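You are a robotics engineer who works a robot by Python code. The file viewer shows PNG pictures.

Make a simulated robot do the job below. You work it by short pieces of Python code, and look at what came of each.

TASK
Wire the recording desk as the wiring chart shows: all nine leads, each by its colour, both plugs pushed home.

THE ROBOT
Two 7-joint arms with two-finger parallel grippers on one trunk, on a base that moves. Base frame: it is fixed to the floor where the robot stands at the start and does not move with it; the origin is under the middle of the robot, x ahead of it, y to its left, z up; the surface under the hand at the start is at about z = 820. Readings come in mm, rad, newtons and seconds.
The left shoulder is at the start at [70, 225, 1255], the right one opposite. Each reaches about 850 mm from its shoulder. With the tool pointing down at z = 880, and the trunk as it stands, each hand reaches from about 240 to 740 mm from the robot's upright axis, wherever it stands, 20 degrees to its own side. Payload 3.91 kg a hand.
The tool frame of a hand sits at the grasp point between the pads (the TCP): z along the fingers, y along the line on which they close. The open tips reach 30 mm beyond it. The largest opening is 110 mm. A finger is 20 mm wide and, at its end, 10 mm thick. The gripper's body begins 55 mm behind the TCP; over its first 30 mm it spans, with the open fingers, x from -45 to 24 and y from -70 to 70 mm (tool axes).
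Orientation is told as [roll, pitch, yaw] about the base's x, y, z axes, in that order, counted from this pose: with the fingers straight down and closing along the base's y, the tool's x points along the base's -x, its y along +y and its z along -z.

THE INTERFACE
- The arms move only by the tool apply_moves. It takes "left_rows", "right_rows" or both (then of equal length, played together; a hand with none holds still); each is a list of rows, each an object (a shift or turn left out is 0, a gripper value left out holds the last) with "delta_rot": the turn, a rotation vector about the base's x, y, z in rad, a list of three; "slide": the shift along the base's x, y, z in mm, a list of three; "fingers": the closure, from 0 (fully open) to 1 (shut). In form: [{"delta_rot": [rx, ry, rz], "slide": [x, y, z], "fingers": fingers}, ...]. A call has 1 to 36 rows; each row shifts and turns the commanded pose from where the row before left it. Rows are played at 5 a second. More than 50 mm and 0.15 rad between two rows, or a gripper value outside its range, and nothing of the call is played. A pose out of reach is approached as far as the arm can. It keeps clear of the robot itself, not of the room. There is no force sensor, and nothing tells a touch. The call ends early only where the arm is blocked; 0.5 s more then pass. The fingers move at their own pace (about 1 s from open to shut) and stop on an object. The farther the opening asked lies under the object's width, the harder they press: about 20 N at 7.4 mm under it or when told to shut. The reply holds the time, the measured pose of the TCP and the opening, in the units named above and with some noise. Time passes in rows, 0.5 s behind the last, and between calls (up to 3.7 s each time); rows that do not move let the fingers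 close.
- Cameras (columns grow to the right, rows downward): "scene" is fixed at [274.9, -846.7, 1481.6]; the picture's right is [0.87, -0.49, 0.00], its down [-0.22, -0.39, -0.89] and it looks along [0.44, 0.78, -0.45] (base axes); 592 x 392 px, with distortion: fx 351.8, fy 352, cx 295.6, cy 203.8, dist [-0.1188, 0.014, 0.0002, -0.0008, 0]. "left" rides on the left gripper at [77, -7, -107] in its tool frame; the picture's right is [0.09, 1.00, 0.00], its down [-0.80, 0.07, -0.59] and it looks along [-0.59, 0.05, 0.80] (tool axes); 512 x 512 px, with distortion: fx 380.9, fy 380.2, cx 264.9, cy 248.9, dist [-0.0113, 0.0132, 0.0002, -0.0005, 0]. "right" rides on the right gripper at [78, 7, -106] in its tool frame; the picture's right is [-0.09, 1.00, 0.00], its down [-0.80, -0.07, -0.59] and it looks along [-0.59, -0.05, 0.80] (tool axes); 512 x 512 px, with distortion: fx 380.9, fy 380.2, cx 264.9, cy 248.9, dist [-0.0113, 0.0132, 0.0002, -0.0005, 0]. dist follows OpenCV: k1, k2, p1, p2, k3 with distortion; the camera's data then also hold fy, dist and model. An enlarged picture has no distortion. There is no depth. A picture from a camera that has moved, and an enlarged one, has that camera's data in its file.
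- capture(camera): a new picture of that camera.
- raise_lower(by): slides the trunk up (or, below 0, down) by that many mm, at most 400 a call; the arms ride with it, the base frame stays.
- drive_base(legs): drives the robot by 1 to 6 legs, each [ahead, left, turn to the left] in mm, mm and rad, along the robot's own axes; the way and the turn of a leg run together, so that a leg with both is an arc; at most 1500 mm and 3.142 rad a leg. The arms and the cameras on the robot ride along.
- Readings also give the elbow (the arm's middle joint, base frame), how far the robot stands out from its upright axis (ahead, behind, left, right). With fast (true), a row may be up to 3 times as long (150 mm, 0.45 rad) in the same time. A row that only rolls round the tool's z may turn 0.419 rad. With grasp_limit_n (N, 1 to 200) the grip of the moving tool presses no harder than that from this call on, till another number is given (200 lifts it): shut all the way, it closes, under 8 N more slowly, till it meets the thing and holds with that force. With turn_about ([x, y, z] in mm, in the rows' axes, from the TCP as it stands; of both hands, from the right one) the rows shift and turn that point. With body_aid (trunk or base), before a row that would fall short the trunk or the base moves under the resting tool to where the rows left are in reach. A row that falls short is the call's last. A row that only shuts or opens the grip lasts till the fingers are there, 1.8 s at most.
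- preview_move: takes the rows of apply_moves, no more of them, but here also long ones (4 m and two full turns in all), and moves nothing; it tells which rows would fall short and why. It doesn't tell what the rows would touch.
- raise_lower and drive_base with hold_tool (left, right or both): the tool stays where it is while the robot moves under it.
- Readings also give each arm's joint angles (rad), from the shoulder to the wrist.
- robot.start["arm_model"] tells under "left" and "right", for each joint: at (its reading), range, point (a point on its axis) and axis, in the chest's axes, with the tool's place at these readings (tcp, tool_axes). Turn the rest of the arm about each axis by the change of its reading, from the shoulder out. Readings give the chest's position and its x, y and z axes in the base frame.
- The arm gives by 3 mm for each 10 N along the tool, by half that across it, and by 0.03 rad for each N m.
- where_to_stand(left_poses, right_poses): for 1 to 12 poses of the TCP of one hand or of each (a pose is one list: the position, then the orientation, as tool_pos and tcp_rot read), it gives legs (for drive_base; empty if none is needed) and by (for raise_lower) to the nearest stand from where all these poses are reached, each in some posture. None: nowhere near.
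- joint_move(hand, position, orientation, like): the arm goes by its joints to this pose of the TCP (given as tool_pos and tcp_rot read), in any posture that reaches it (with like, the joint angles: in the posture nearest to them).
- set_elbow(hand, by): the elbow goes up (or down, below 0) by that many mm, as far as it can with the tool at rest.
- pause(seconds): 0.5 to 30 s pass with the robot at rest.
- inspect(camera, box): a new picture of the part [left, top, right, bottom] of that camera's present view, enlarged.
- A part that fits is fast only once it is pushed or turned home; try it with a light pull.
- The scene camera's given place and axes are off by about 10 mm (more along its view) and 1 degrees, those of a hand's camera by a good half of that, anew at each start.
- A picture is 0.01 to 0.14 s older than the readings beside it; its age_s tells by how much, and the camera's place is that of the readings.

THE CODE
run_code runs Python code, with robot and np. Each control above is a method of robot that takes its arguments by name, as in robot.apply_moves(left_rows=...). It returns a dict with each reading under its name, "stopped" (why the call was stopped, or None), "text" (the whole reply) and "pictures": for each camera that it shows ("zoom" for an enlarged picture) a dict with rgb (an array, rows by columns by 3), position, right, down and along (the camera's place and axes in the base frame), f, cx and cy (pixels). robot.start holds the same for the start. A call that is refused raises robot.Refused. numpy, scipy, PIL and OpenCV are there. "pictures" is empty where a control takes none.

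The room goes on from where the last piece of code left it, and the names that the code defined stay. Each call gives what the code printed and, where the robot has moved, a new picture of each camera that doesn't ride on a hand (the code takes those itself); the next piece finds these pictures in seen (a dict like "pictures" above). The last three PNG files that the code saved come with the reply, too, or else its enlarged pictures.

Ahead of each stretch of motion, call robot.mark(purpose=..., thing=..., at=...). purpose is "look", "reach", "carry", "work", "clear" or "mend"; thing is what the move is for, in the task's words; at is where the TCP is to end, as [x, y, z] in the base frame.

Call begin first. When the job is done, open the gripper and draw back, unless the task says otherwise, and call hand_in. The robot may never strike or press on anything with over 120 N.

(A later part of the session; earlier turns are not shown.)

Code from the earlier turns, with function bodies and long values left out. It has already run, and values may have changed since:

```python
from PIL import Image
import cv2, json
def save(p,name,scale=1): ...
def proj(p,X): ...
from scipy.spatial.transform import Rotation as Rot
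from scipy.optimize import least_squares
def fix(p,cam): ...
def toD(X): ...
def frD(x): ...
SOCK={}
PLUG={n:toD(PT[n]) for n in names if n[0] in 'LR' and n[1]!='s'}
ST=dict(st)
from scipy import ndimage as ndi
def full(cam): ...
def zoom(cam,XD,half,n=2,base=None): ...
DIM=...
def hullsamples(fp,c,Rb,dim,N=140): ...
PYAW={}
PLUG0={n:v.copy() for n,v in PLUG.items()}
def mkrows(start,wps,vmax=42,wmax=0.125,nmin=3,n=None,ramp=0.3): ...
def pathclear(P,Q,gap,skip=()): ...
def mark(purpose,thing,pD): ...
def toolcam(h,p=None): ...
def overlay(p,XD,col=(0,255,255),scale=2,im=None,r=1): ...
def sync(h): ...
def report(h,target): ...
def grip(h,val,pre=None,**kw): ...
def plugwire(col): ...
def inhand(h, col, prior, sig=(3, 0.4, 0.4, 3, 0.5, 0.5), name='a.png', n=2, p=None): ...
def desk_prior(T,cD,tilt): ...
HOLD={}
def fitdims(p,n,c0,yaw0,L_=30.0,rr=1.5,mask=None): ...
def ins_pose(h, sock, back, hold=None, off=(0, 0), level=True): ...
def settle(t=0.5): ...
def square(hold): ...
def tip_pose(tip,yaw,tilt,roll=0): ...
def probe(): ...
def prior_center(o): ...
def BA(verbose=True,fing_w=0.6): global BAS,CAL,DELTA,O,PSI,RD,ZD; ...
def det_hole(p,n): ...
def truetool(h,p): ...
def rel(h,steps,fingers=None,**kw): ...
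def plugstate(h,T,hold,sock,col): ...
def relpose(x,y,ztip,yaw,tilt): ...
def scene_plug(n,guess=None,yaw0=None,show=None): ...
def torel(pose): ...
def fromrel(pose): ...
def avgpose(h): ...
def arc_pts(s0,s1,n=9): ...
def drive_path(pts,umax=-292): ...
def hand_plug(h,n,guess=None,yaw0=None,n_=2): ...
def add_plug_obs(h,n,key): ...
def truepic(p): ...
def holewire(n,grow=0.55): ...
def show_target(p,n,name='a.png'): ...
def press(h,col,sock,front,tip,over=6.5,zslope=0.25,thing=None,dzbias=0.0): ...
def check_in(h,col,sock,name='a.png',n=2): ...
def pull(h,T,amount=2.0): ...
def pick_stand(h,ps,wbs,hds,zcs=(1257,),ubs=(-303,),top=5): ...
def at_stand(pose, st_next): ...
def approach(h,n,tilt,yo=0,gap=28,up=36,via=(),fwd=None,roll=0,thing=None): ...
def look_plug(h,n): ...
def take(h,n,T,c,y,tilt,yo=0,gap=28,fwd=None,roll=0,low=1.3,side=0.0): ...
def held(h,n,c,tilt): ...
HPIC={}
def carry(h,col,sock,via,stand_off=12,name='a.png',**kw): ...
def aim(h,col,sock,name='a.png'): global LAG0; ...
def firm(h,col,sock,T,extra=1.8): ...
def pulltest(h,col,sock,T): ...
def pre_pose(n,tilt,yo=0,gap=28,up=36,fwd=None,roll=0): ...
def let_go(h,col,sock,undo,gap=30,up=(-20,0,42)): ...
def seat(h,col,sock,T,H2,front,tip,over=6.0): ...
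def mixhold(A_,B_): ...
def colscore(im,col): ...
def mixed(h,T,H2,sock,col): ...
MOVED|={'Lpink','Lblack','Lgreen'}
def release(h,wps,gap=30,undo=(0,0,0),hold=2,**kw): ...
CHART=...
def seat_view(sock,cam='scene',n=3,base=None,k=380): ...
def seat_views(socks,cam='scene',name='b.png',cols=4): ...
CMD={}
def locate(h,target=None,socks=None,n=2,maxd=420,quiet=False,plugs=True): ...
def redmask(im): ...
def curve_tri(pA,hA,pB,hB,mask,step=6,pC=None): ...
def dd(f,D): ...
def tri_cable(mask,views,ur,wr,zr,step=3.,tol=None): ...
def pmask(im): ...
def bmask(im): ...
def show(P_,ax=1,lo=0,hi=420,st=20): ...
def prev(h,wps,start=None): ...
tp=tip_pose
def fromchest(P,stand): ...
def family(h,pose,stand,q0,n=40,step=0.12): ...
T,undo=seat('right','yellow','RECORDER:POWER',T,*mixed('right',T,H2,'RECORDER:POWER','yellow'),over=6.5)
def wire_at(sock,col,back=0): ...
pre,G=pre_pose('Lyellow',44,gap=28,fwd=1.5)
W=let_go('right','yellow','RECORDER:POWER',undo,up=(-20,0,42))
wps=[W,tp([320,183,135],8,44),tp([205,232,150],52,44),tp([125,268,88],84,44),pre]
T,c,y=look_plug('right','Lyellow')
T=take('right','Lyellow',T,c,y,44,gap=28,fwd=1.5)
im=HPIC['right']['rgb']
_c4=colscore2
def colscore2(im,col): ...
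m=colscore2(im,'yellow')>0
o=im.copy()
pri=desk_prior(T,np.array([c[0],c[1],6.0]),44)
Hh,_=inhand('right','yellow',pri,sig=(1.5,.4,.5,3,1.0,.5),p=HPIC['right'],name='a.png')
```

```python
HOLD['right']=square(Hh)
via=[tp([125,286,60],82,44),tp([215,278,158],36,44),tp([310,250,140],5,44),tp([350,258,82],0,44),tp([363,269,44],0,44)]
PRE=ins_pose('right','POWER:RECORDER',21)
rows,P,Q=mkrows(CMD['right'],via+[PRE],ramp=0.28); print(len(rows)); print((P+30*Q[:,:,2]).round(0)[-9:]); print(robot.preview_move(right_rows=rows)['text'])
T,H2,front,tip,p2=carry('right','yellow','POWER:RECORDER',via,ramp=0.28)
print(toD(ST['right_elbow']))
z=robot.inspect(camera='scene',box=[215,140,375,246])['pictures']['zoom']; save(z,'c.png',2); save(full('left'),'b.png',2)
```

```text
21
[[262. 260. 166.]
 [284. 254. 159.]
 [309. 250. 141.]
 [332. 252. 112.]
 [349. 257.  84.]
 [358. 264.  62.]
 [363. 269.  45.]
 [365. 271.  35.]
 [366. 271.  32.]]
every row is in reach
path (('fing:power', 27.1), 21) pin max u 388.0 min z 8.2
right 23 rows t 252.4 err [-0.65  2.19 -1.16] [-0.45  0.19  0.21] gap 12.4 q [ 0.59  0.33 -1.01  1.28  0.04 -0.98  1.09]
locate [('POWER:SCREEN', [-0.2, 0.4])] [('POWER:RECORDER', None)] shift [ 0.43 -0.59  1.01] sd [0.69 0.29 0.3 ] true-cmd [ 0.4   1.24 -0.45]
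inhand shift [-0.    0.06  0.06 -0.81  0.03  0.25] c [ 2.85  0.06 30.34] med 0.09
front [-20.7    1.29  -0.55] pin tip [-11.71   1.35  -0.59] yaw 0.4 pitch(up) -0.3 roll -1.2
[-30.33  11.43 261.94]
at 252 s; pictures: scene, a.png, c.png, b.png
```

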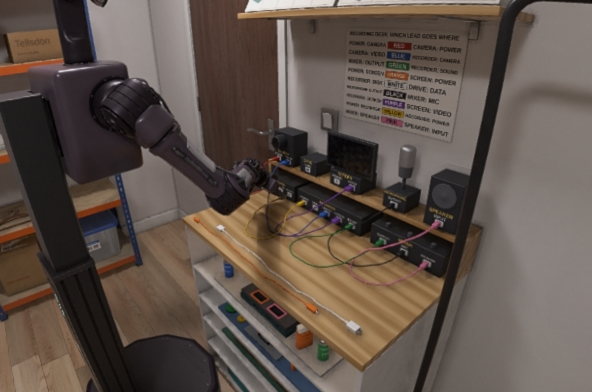

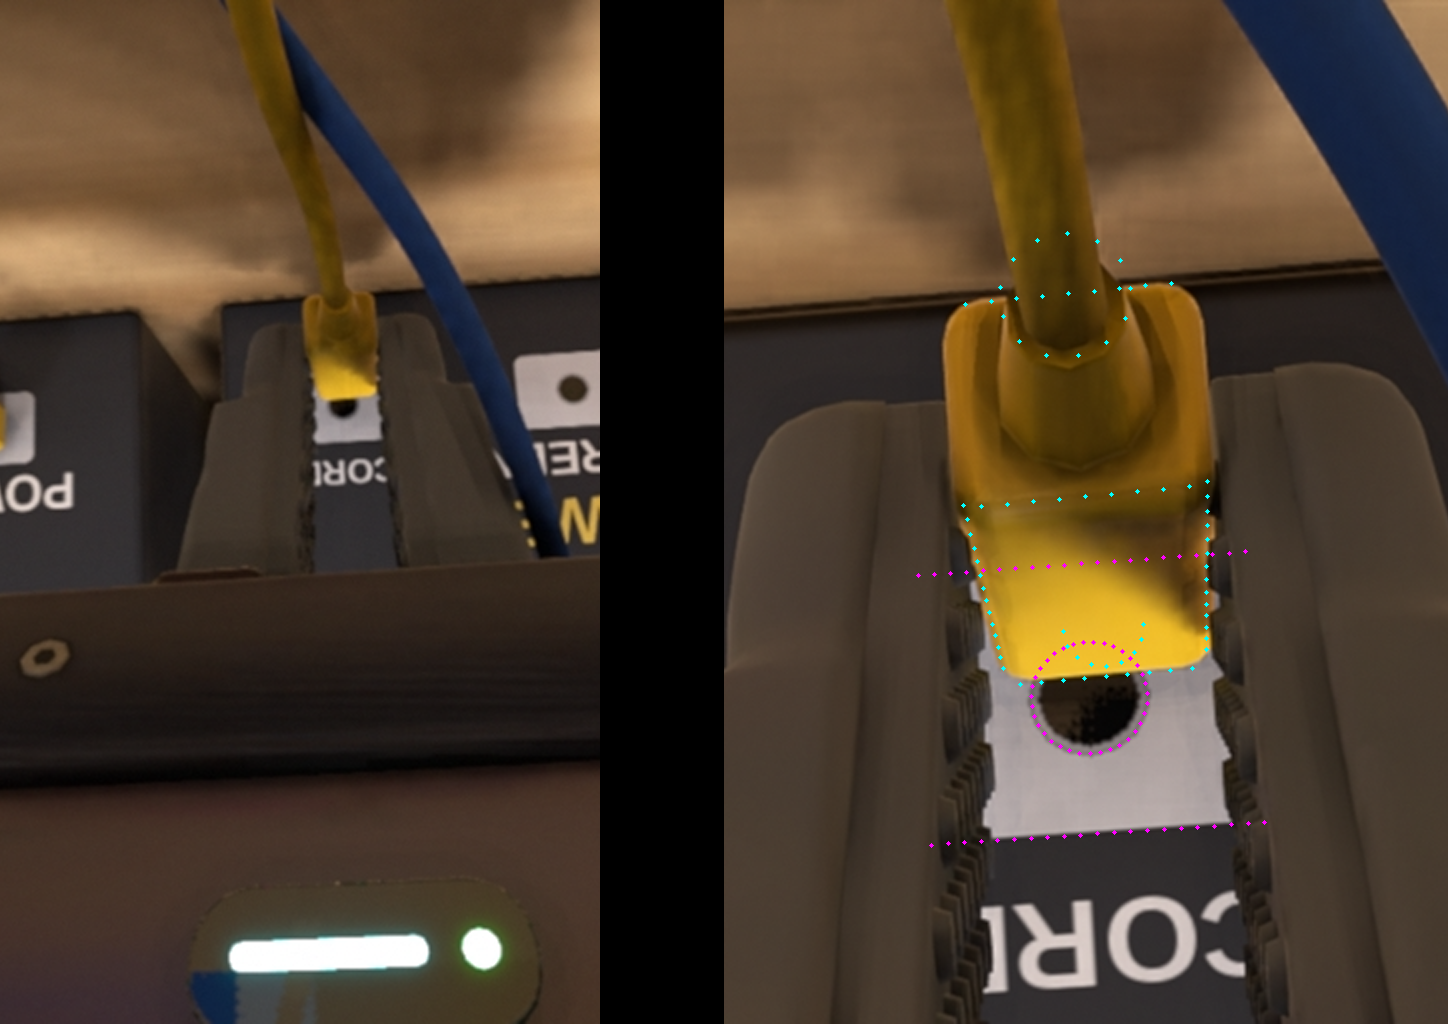

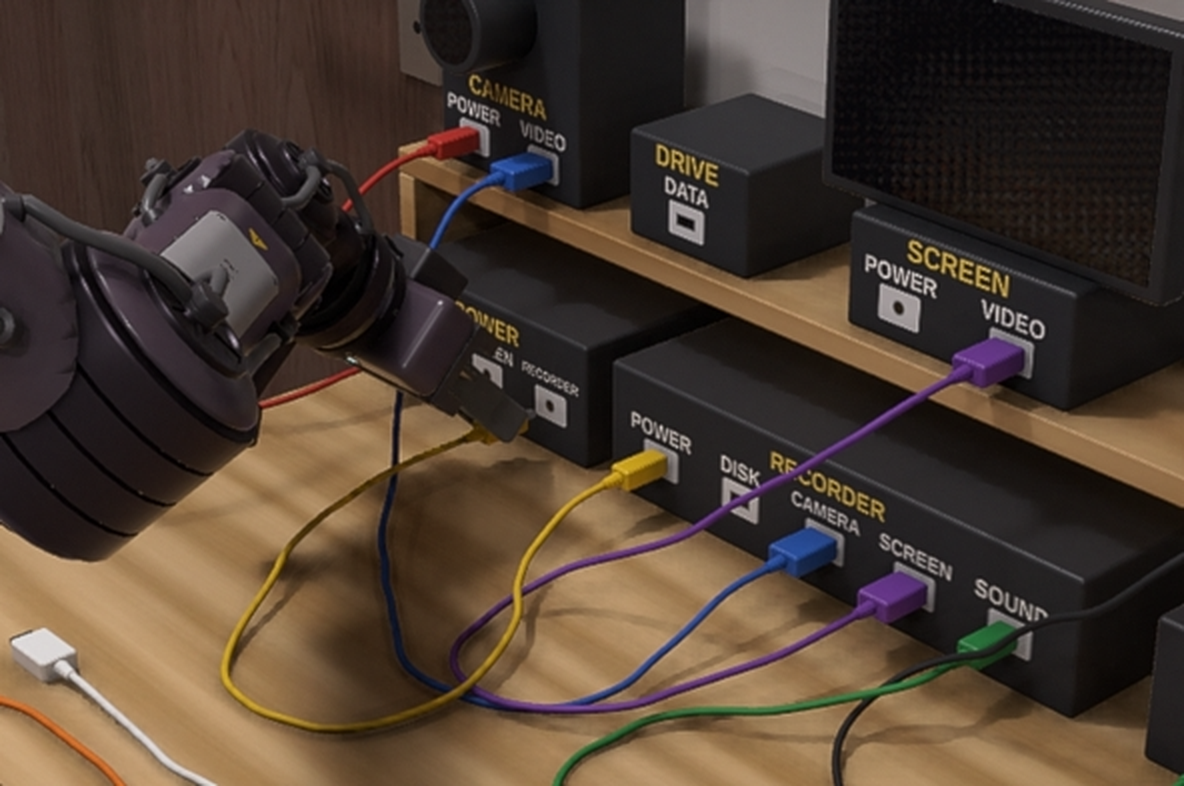

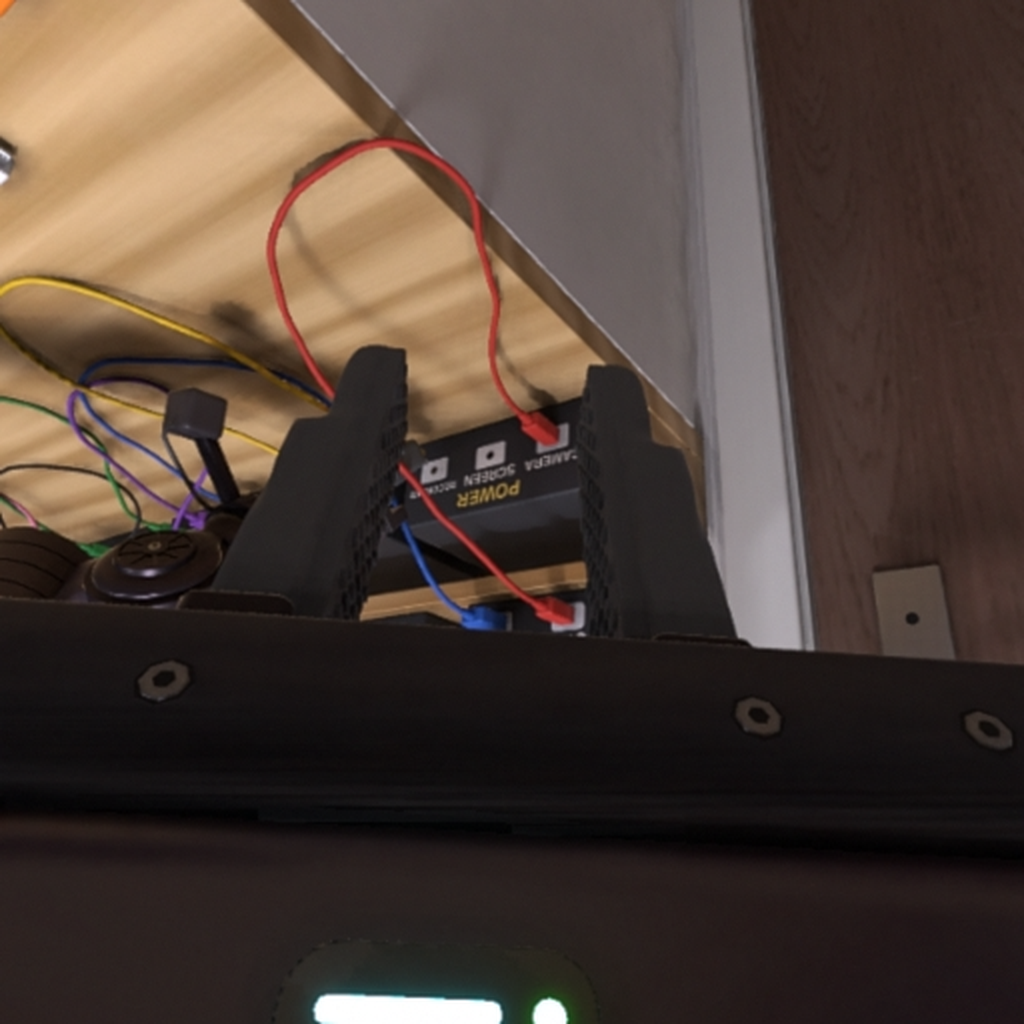

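```python
T,undo=seat('right','yellow','POWER:RECORDER',T,*mixed('right',T,H2,'POWER:RECORDER','yellow'),over=6.0)
```

```text
front [-20.7    1.25  -0.57] pin tip [-11.7    1.3   -0.61] yaw 0.3 pitch(up) -0.3 roll -0.8
t 254.3 gap 12.3 read-cmd [-6.45  0.81  2.14]
locate [('POWER:SCREEN', [0.1, 0.2])] [('POWER:RECORDER', None)] shift [0.07 0.24 0.45] sd [0.6  0.28 0.28] true-cmd [-6.68  1.05  1.91]
front [-1.65 -0.27  0.79] pin tip [ 7.35 -0.26  0.72] yaw 0.1 pitch(up) -0.4 roll -0.4
lag [-7.08 -0.18  2.36]
t 254.8 gap 12.4 read-cmd [-8.13  0.89  2.49]
extra press: reading moved [ 0.12  0.08 -0.1 ] seen [ 0.26  0.16 -0.24] lag [-8.51 -0.05  2.73]
front [-1.39 -0.11  0.55] pin tip [ 7.61 -0.09  0.44] yaw 0.2 pitch(up) -0.7 roll -0.4
t 255.7 gap 12.3 read-cmd [ 2.25  0.81 -0.63]
pull [-10.51   0.     2.82] reading moved [-0.12 -0.08 -0.3 ]
after pull seen [ 0.36  0.09 -0.23] lag [ 2.16 -0.09 -0.6 ]
at 256 s; pictures: scene, a.png
```

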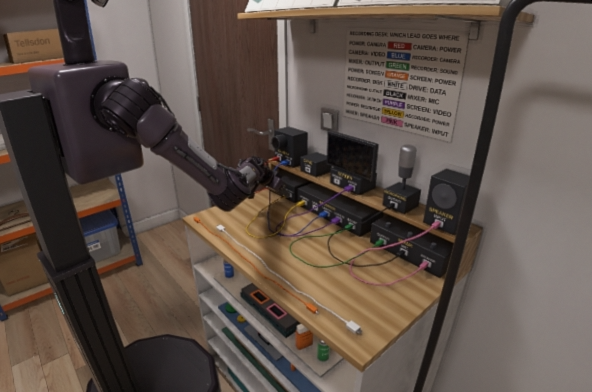

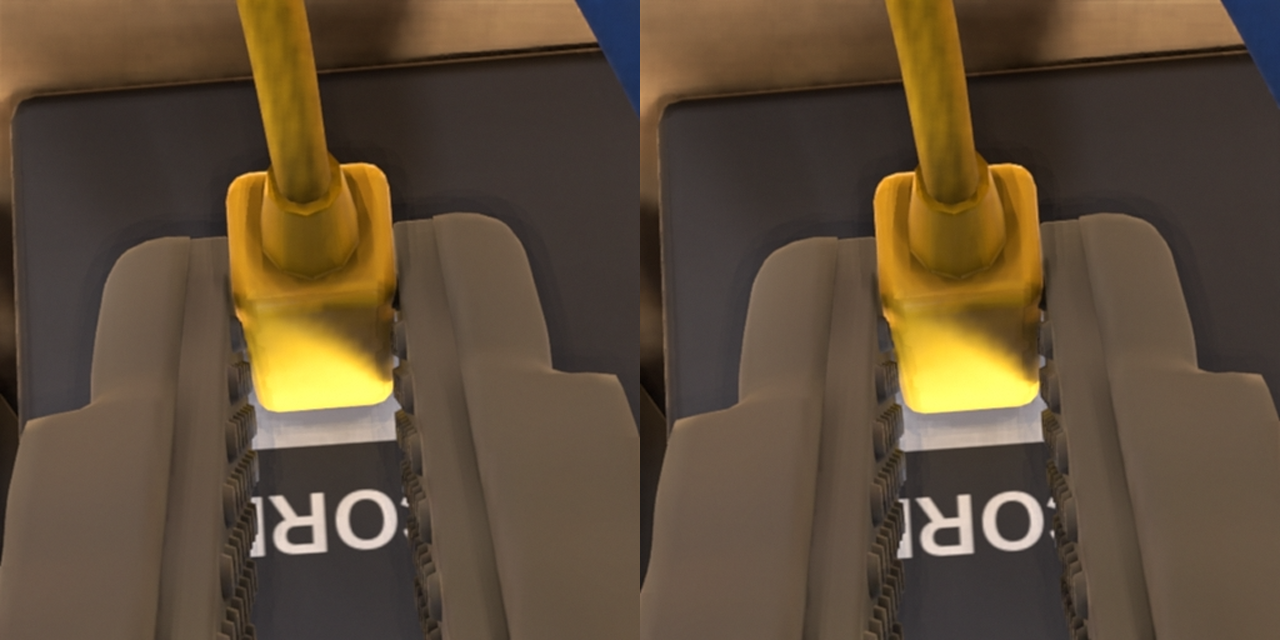

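```python
def rear_view(sock,cam='scene',name='a.png',k=800,s_=14,n=10):
    S=SOCK[sock]; p1=zoom(cam,S-[15,0,0],22,n=n); fp=fix(p1,cam); ctr=proj(fp,frD(S-[24,0,0]))[0]
    M=np.array([[s_,0,k/2-ctr[0]*s_],[0,s_,k/2-ctr[1]*s_]],float); out=cv2.warpAffine(p1['rgb'],M,(k,k),flags=cv2.INTER_CUBIC); out=(255*(out/255.)**0.6).astype(np.uint8)
    for back,colr in ((0,(0,255,255)),(1.6,(255,0,255))):
        for q in proj(fp,frD(wire_at(sock,CHART[sock],back)))@M[:,:2].T+M[:,2]: cv2.circle(out,(int(q[0]),int(q[1])),2,colr,-1)
    Image.fromarray(out).save(name)
rear_view('POWER:RECORDER')
print(PLUG['Rwhite'],PYAW['Rwhite'],PLUG0['Rwhite'])
im_=scene_plug('Rwhite'); Image.fromarray(im_).save('b.png')
```

```text
[  70.39 -348.25    6.11] -90.0245330315391 [  70.39 -348.25    6.11]
Rwhite [  70.92 -347.95    6.  ] -90.7 0.15
at 256 s; pictures: a.png, b.png
```

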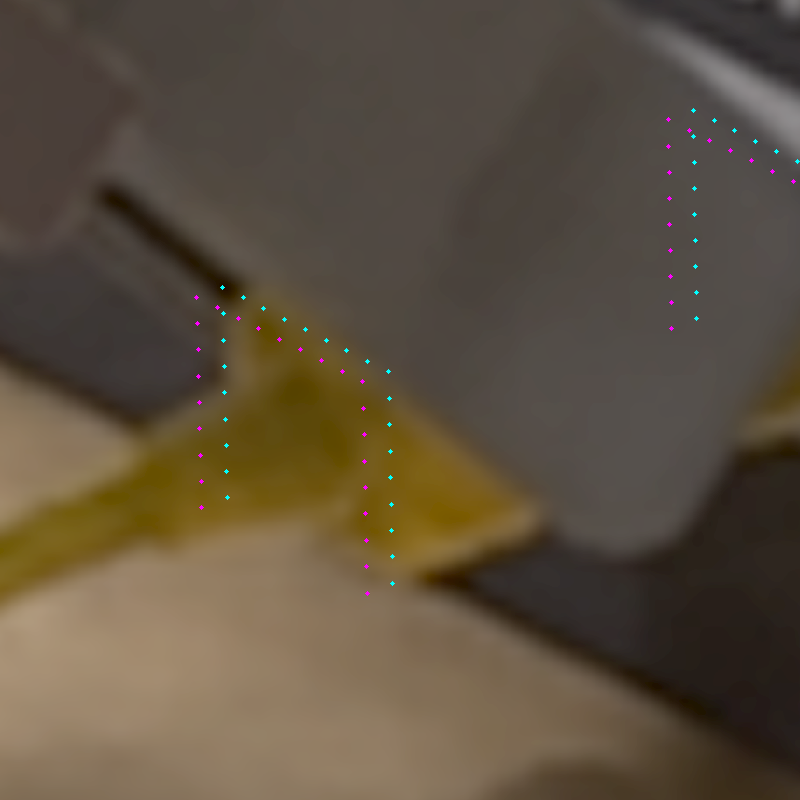

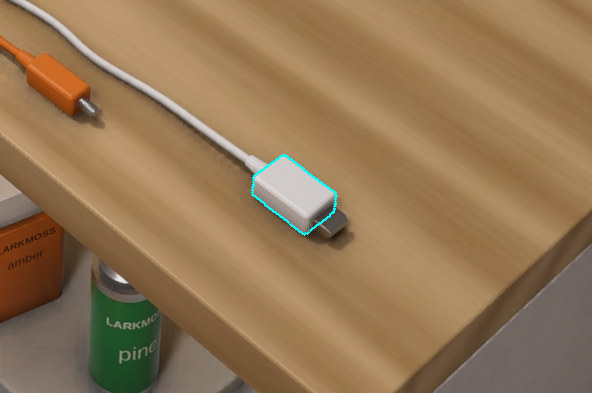

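```python
PLUG['Rwhite']=PLUG0['Rwhite'].copy(); PYAW['Rwhite']=-90.1
pre,G=pre_pose('Rwhite',44,gap=34,fwd=1.5)
C=CMD['right']; W=(C[0]+undo+np.array([-20,-3,42]),C[1])
wps=[W,tp([335,245,135],-3,44),tp([255,110,195],-28,44),tp([160,-140,170],-68,44),tp([82,-310,85],-87,44),pre]
rows,P,Q=mkrows((C[0]+undo,C[1]),wps,ramp=0.2); print(len(rows),pathclear(P,Q,34)); t_=robot.preview_move(right_rows=rows)['text']; print(t_)
assert t_.startswith('every row')
W=let_go('right','yellow','POWER:RECORDER',undo,up=(-20,-3,42))
mark('reach','white lead, right plug',G[0])
release('right',wps,undo=undo,gap=34,ramp=0.2)
T,c,y=look_plug('right','Rwhite'); print(toD(ST['right_elbow']))
```

```text
23 (('fing:power', 7.6), 0)
every row is in reach
clear (('fing:power', 15.6), 0)
right 28 rows t 262.2 err [0.7  1.25 0.52] gap 34.1 q [-0.41  0.58  0.32  1.62  0.5  -1.32  1.1 ]
locate [('Rwhite', [-0.2, -0.3])] [] shift [-0.27  0.3  -0.53] sd [0.29 0.6  0.42] true-cmd [ 0.96  1.46 -0.38]
Rwhite [  70.44 -348.52    6.  ] was [  70.39 -348.25    6.11] -90.3 med 0.18
[-269.72 -106.89  263.54]
at 262 s; pictures: scene, a.png
```

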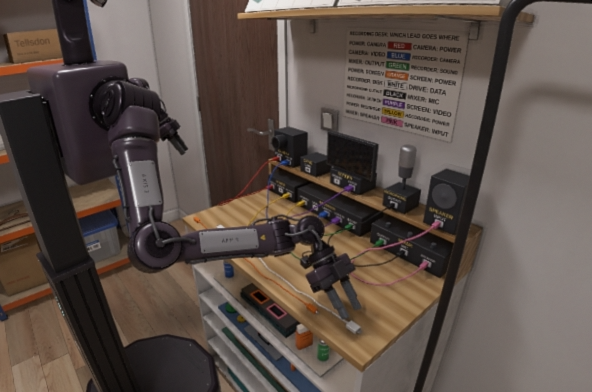

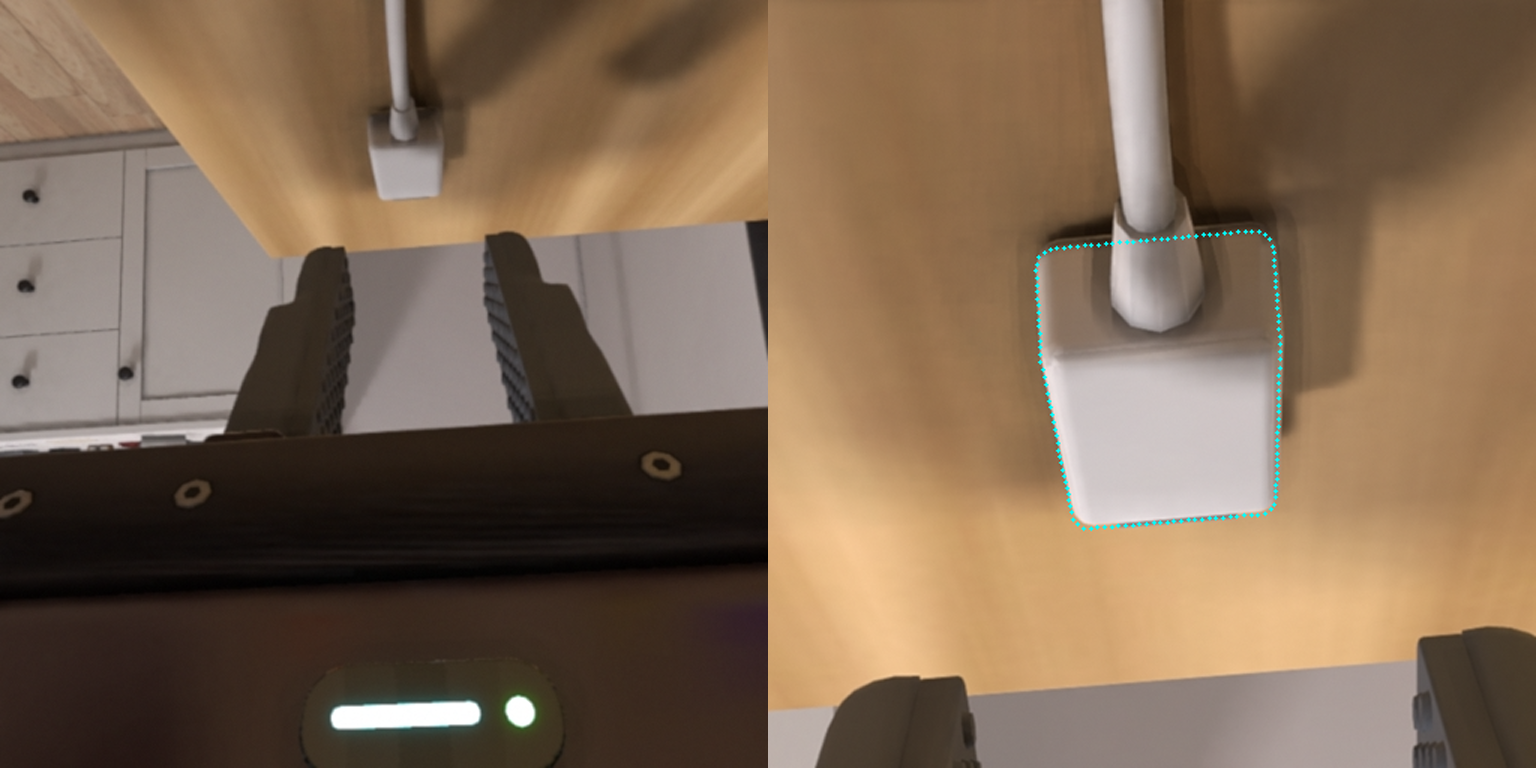

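```python
c=c+np.array([0,0.5,0])
T=take('right','Rwhite',T,c,y,44,gap=34,fwd=1.5)
```

```text
(('fing:pole', 167.0), 3)
t 264.0 gap 19.1
locate [] [] shift [0. 0. 0.] sd [0.65 0.65 0.65] true-cmd [ 0.43 -1.06  0.01]
inhand shift [ 2.08  0.07  0.02  0.22  1.65 -0.05] c [ 2.05  0.07 31.26] med 0.19
tip ahead of plug centre 0.5, above 2.3
at 264 s; pictures: scene, a.png
```

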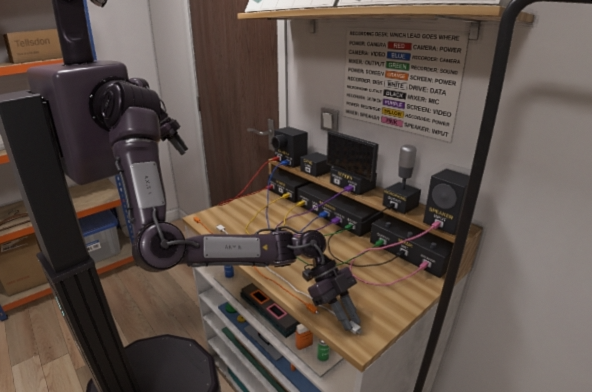

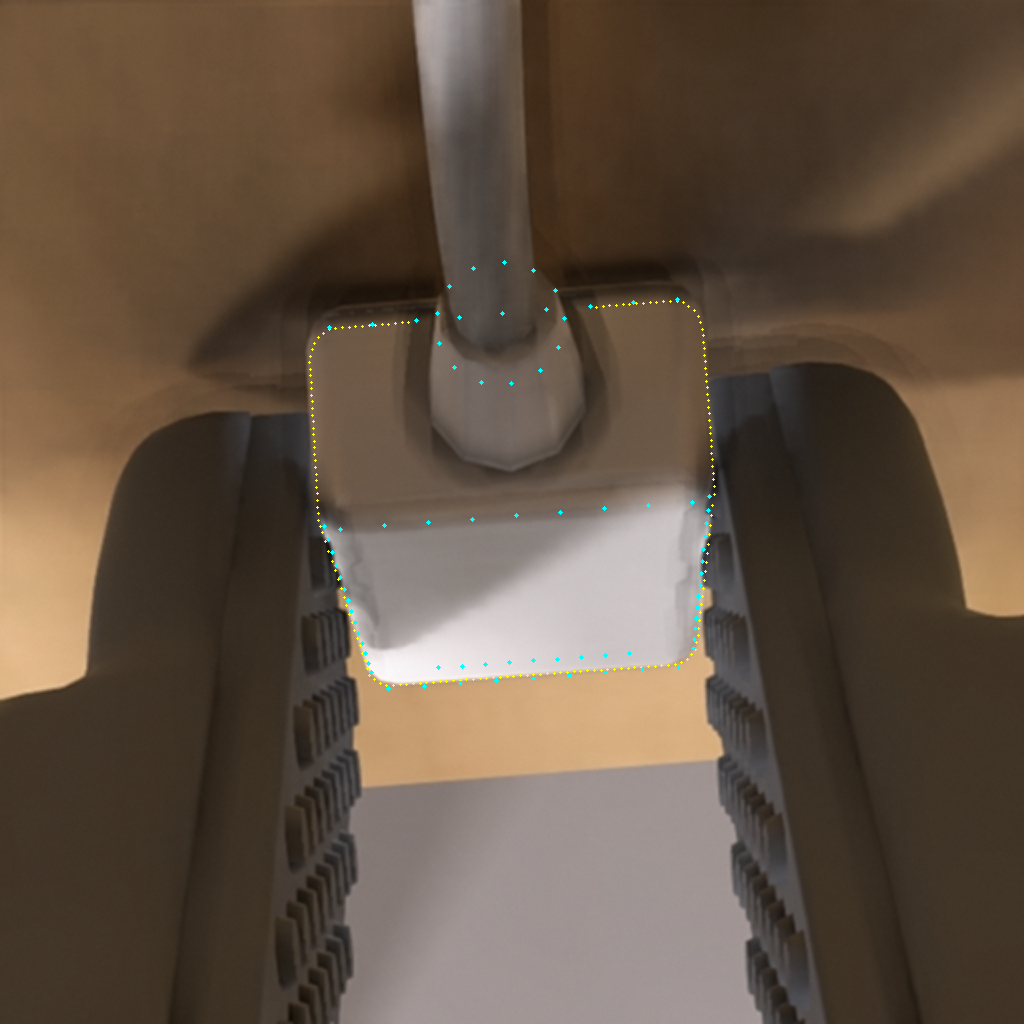

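```python
def inhand_edge(h,col,prior,sig=(1.2,.4,.5,3,.7,.5),name='a.png',n=4,p=None,rng=(0.9,0.5,0.3)):
    if p is None:
        b=full(h); T=toolcam(h,b); p=zoom(h,T[0]+T[1]@(prior[0]+3*prior[1][:,0]),28,n=n,base=b)
    T=toolcam(h,p); fp=fix(p,h); dim=np.array(DIM[col],float); sc=p['f']/150
    im=ndi.gaussian_filter(np.log(p['rgb'].astype(float)+12),(0.9,0.9,0)); gy,gx=np.gradient(im,axis=(0,1))
    def pose(x): return prior[0]+prior[1]@x[:3],prior[1]@Rot.from_rotvec(np.radians(x[3:])).as_matrix()
    x=np.zeros(6)
    for r_ in rng:
        c,Rb=pose(x); Sx=hullsamples(fp,T[0]+T[1]@c,T[1]@Rb,dim,N=200)*dim
        pr=lambda c,Rb,S: proj(fp,frD((S@Rb.T+c)@T[1].T+T[0]))
        uv=pr(c,Rb,Sx); tg=np.roll(uv,-1,0)-np.roll(uv,1,0); nr=np.c_[tg[:,1],-tg[:,0]]; nr/=np.linalg.norm(nr,axis=1)[:,None]
        ts=np.linspace(-r_,r_,41)*sc; Q=uv[:,None]+ts[None,:,None]*nr[:,None]; co=Q.reshape(-1,2)[:,::-1].T
        g=np.array([(ndi.map_coordinates(gx[...,k],co,order=1).reshape(len(uv),-1)*nr[:,:1]+ndi.map_coordinates(gy[...,k],co,order=1).reshape(len(uv),-1)*nr[:,1:]) for k in range(3)])
        g=ndi.uniform_filter1d(g,5,axis=1,mode='wrap'); G_=np.linalg.norm(g,axis=0); j=G_.argmax(1); tgt=Q[np.arange(len(uv)),j]
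        keep=~((Sx[:,0]<-12)&(np.abs(Sx[:,1])<4.6))&(j>0)&(j<40)&(G_.max(1)>0.02); S2,t2,n2=Sx[keep],tgt[keep],nr[keep]; wgt=np.where(np.abs(S2[:,0])>12.5,1,0.25)
        def f(y):
            e=((pr(*pose(y),S2)-t2)*n2).sum(1)/sc; fs=r_/2; e=np.sign(e)*fs*np.sqrt(np.log1p((e/fs)**2)); return np.r_[e*wgt/0.6,y/np.array(sig)]
        so=least_squares(f,x,x_scale=[1,1,1,3,3,3]); x=so.x
    c,Rb=pose(x)
    if name: Image.fromarray(overlay(p,(plugwire(col)@Rb.T+c)@T[1].T+T[0],im=overlay(p,(S2@Rb.T+c)@T[1].T+T[0],col=(255,255,0)),r=2)).save(name)
    print('inhand(edge) shift',x,'c',c,'med',np.median(np.abs(so.fun[:-6]*0.6/wgt)).round(2),len(S2))
    return (c,Rb),p
pri=desk_prior(T,np.array([c[0],c[1],6.0]),44)
Hh,_=inhand_edge('right','white',pri)
```

```text
inhand(edge) shift [ 0.05  0.1   0.16  0.28 -0.25  0.11] c [ 3.41  0.1  29.75] med 0.05 166
at 264 s; pictures: a.png
```

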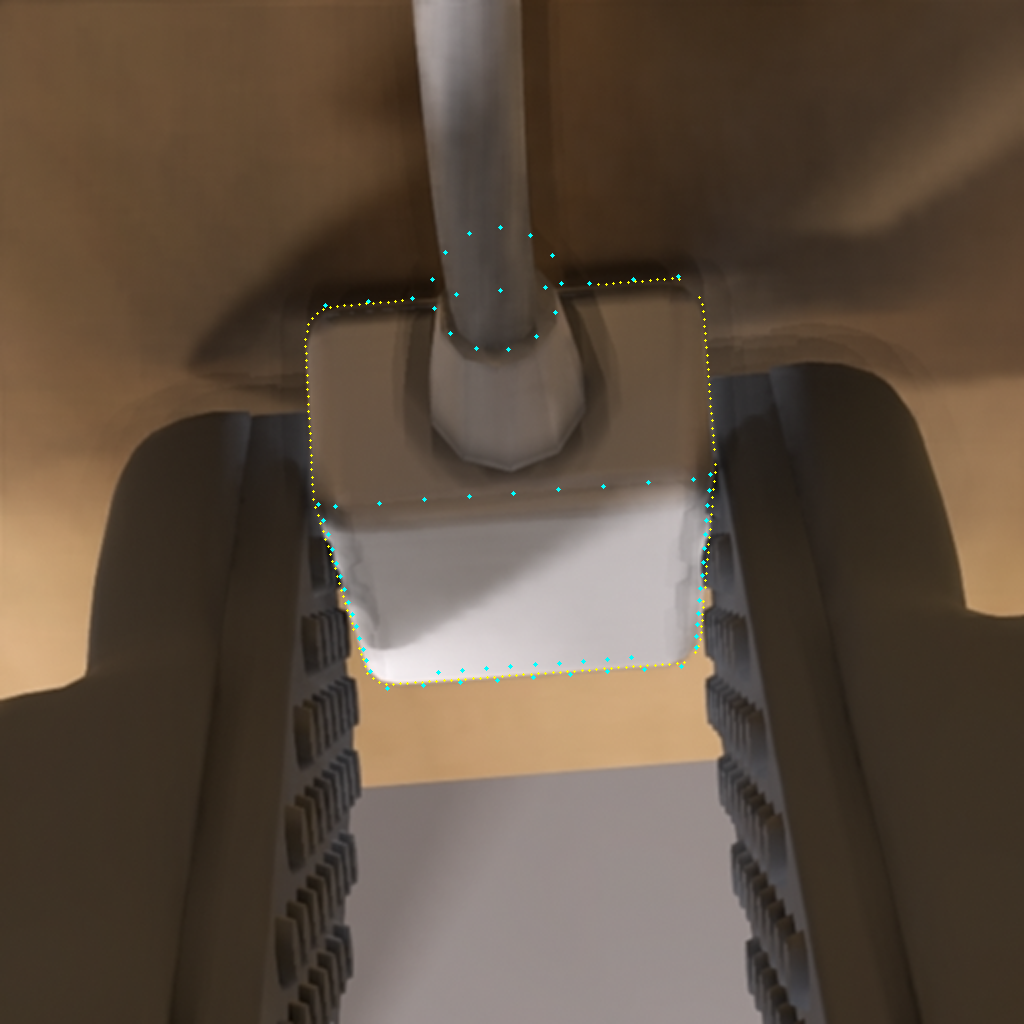

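```python
HOLD['right']=square(Hh)
inhand_mask=inhand
def inhand(h,col,prior,sig=(3,.4,.4,3,.5,.5),name='a.png',n=2,p=None):
    if col in ('white','orange'): return inhand_edge(h,col,prior,sig=(min(sig[0],1.2),)+tuple(sig[1:]),name=name,p=p)
    return inhand_mask(h,col,prior,sig=sig,name=name,n=n,p=p)
via=[tp([80,-335,55],-86,44),tp([195,-190,180],-58,44),tp([280,-10,210],-25,44),tp([334,104,135],-4,44),tp([353,120,60],0,44)]
PRE=ins_pose('right','RECORDER:DISK',21)
rows,P,Q=mkrows(CMD['right'],via+[PRE],ramp=0.22); print(len(rows)); print(robot.preview_move(right_rows=rows)['text'])
T,H2,front,tip,p2=carry('right','white','RECORDER:DISK',via,ramp=0.22)
print(toD(ST['right_elbow']))
z=robot.inspect(camera='scene',box=[175,150,445,329])['pictures']['zoom']; save(z,'c.png',2)
```

```text
22
every row is in reach
path (('fing:rec', 26.1), 22) pin max u 388.1 min z 8.4
right 24 rows t 268.9 err [-0.44  3.63  0.68] [ 0.04 -0.14  0.11] gap 19.1 q [ 0.2   0.35 -0.35  1.46 -0.03 -0.85  0.58]
locate [('RECORDER:DISK', [-0.3, 0.0])] [] shift [-0.03 -0.68  0.  ] sd [0.63 0.23 0.28] true-cmd [-1.23  2.03 -0.68]
inhand(edge) shift [ 0.05 -0.02 -0.    0.43 -0.1  -0.02] c [ 3.37  0.09 29.79] med 0.04 174
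front [-22.13   2.1   -0.59] pin tip [-13.13   2.11  -0.56] yaw 0.1 pitch(up) 0.2 roll 0.5
[-123.38  -13.89  220.94]
at 269 s; pictures: scene, a.png, c.png
```

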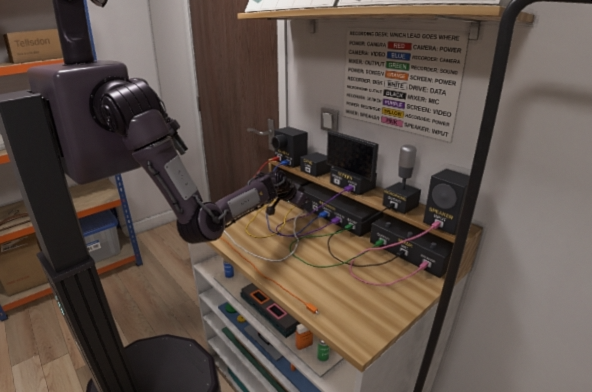

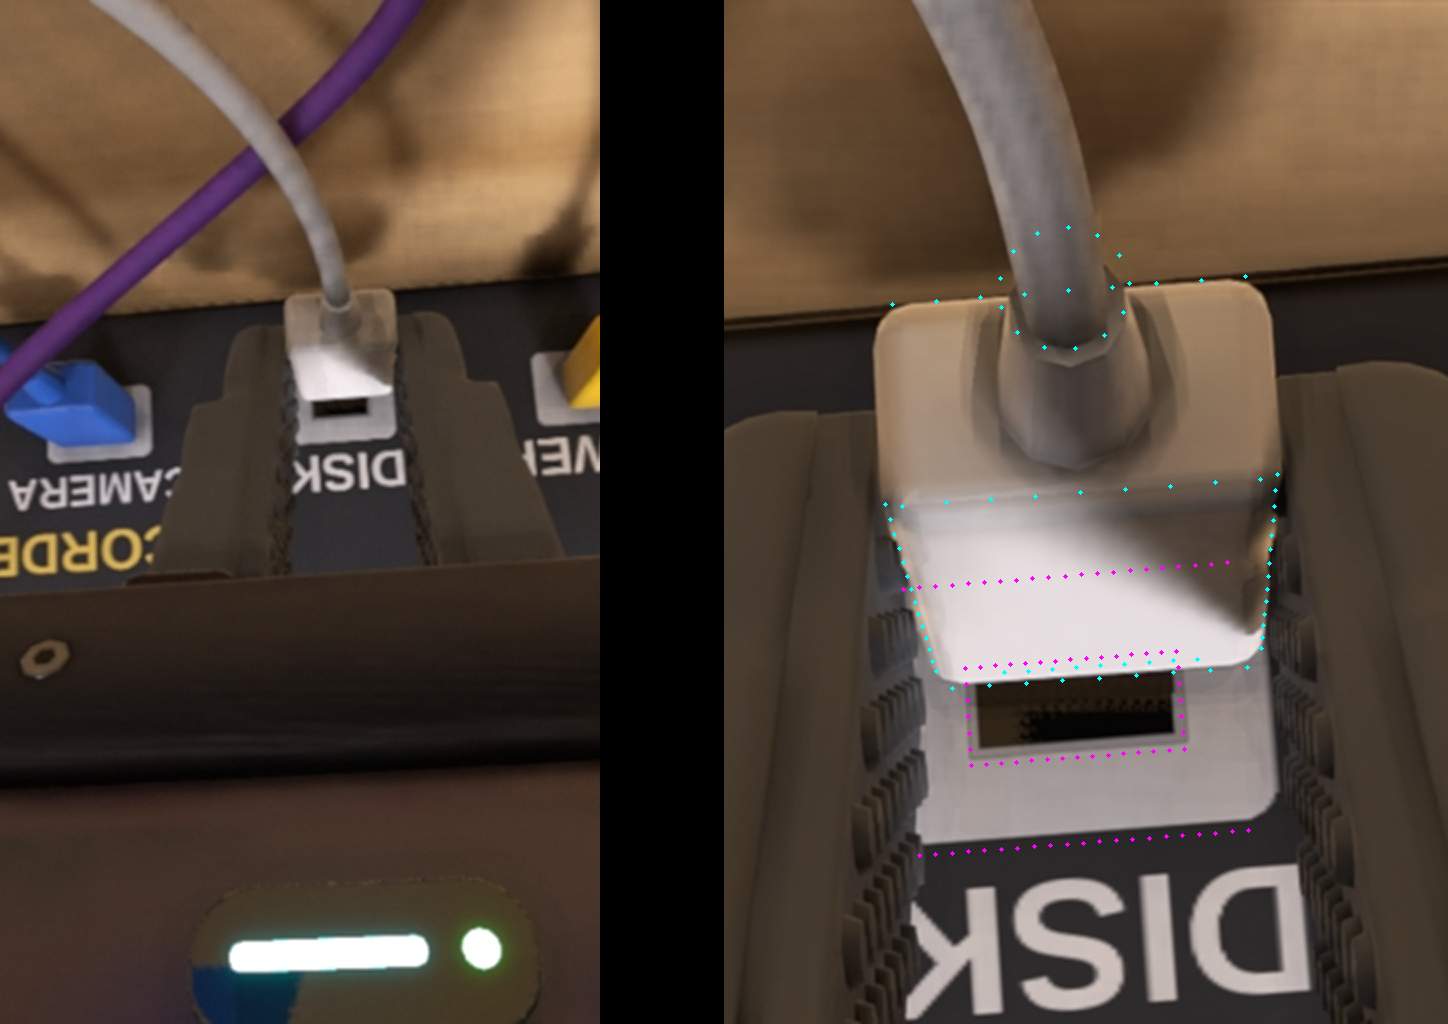

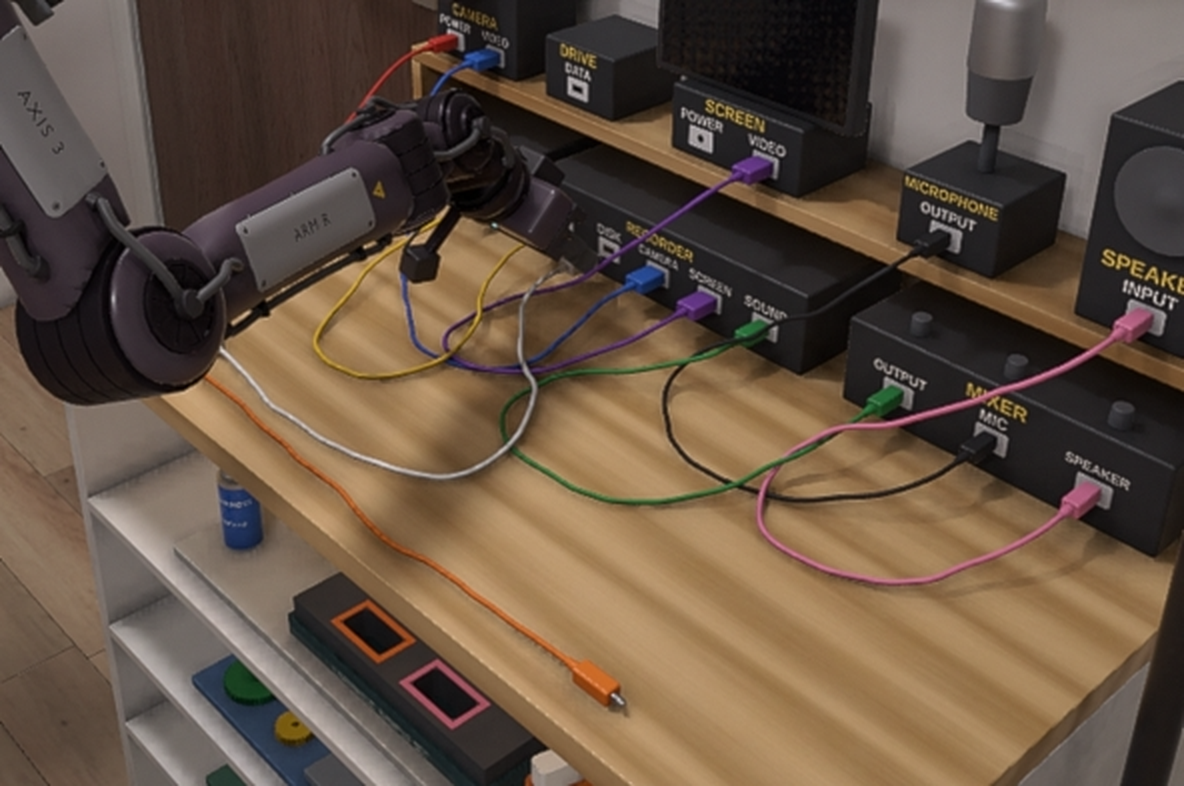

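```python
T,H2,front,tip,p2=aim('right','white','RECORDER:DISK')
```

```text
locate [('RECORDER:DISK', [-0.3, 0.0])] [] shift [-0.03 -0.68  0.  ] sd [0.63 0.23 0.28] true-cmd [-1.23  2.03 -0.68]
inhand(edge) shift [ 0.05 -0.02 -0.    0.43 -0.1  -0.02] c [ 3.37  0.09 29.79] med 0.04 174
front [-22.13   2.1   -0.59] pin tip [-13.13   2.11  -0.56] yaw 0.1 pitch(up) 0.2 roll 0.5
at 269 s; pictures: a.png
```

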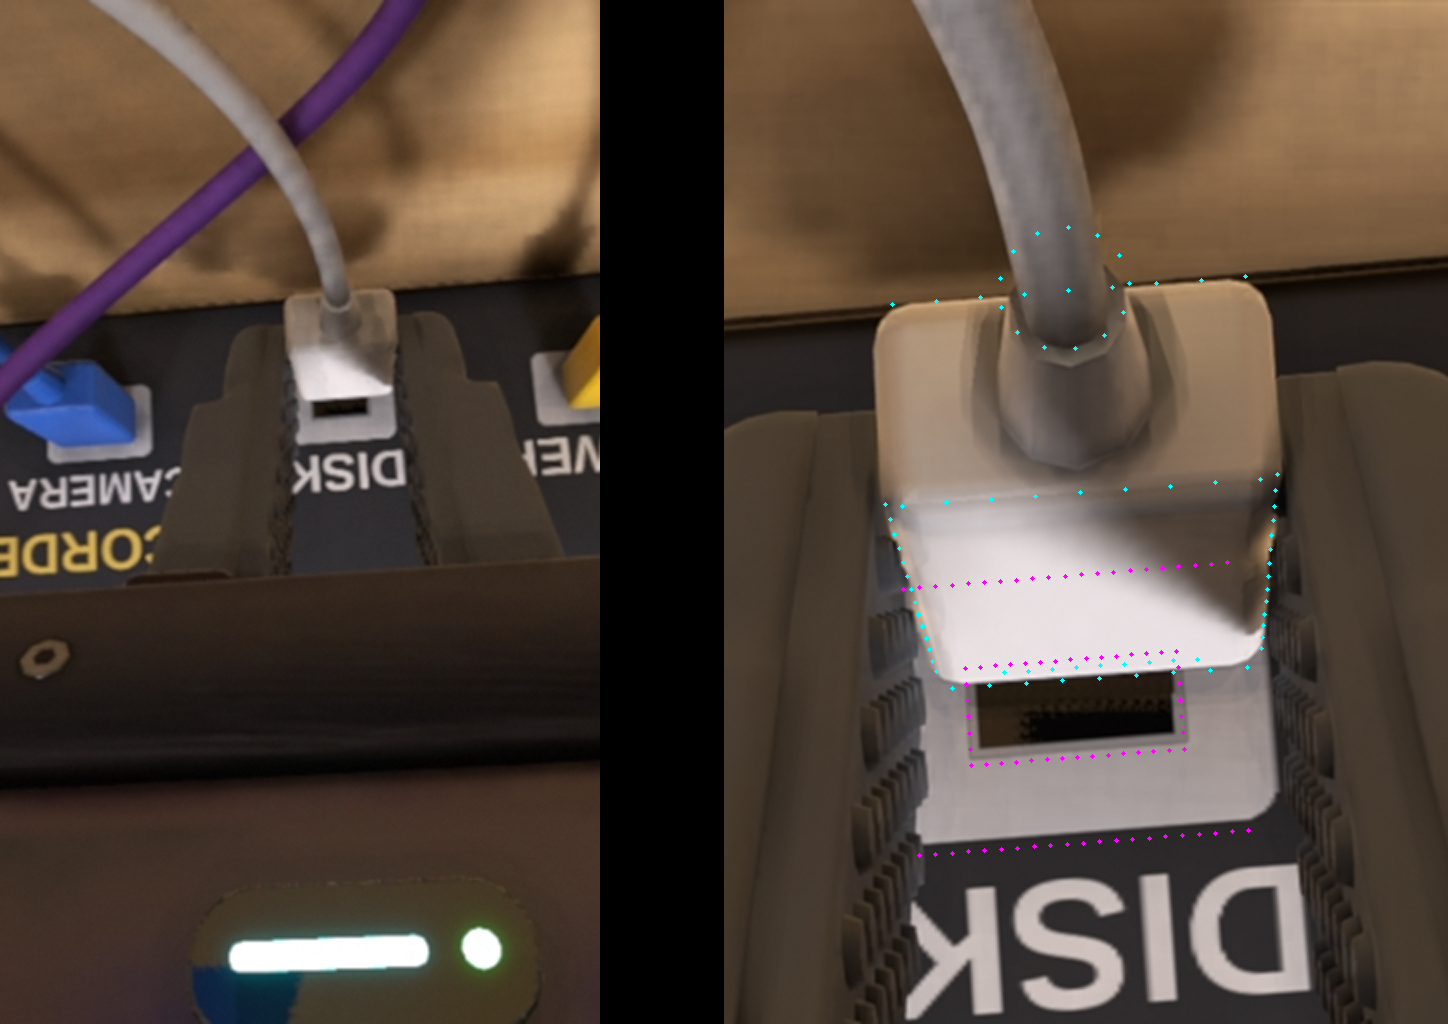

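```python
T=(T[0]+np.array([0,-0.1,0.55]),T[1]); LAG0=T[0]-CMD['right'][0]
T,undo=seat('right','white','RECORDER:DISK',T,*mixed('right',T,H2,'RECORDER:DISK','white'),over=6.0)
```

```text
front [-22.16   2.    -0.06] pin tip [-13.16   2.01  -0.03] yaw 0.1 pitch(up) 0.2 roll 0.3
t 270.8 gap 19.1 read-cmd [-7.83  1.87  2.34]
locate [] [('RECORDER:DISK', None)] shift [0. 0. 0.] sd [0.65 0.65 0.65] true-cmd [-8.03  2.46  1.97]
front [-1.63  0.57  0.13] pin tip [7.37 0.61 0.04] yaw 0.3 pitch(up) -0.6 roll -0.0
lag [-6.81  0.52  2.1 ]
t 271.3 gap 19.1 read-cmd [-9.44  1.83  2.79]
extra press: reading moved [ 0.2  -0.04  0.  ] seen [-0.15 -0.97  0.22] lag [-8.73 -0.33  2.8 ]
front [-1.78 -0.4   0.35] pin tip [ 7.22 -0.38  0.25] yaw 0.1 pitch(up) -0.7 roll -0.1
t 272.2 gap 18.9 read-cmd [ 0.88  1.82 -0.39]
pull [-10.73   0.     2.88] reading moved [-0.41 -0.01 -0.3 ]
after pull seen [-0.39  0.53 -0.57] lag [ 1.4   0.16 -0.95]
at 272 s; pictures: scene, a.png
```

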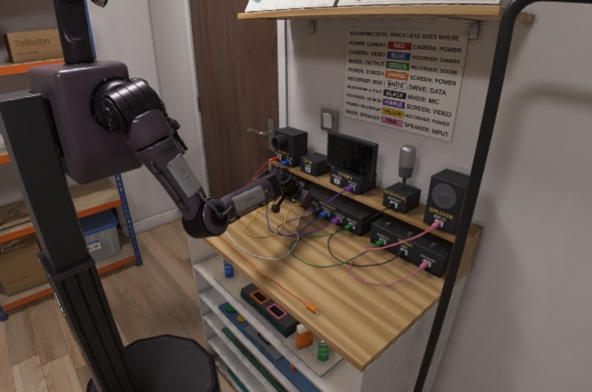

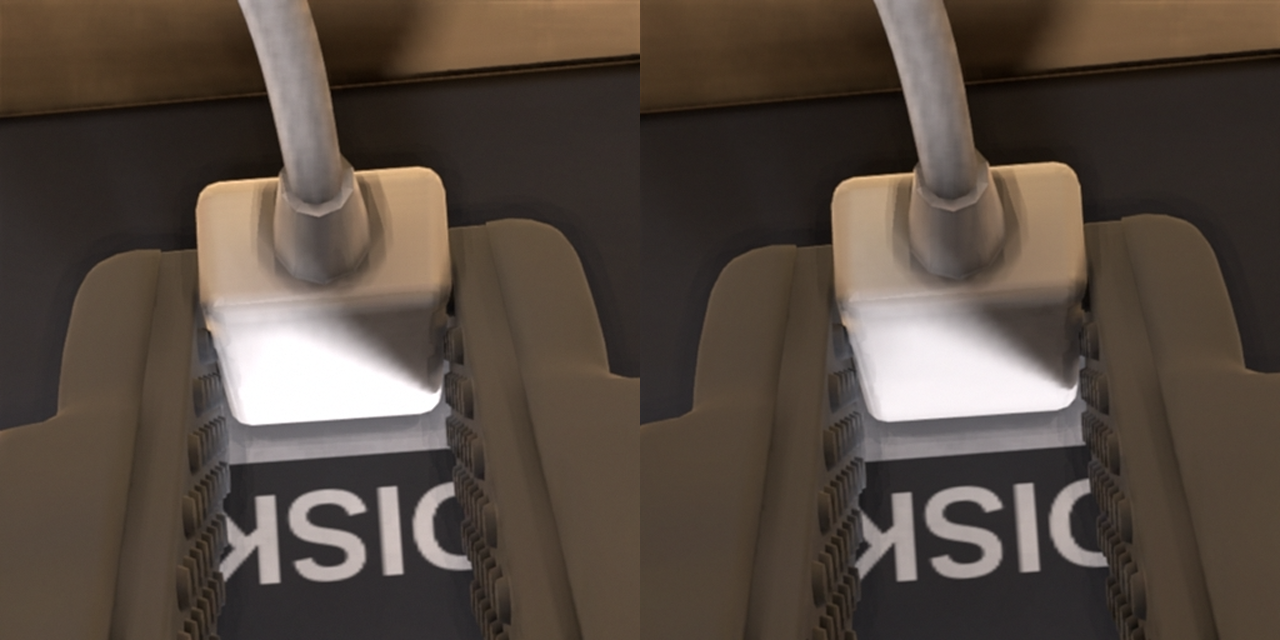

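```python
rear_view('RECORDER:DISK')
MOVED.add('Lwhite'); bl=full('left'); save(bl,'b.png',2)
z=robot.inspect(camera='scene',box=[170,170,320,270])['pictures']['zoom']; save(z,'c.png',2)
```

```text
at 272 s; pictures: a.png, b.png, c.png
```

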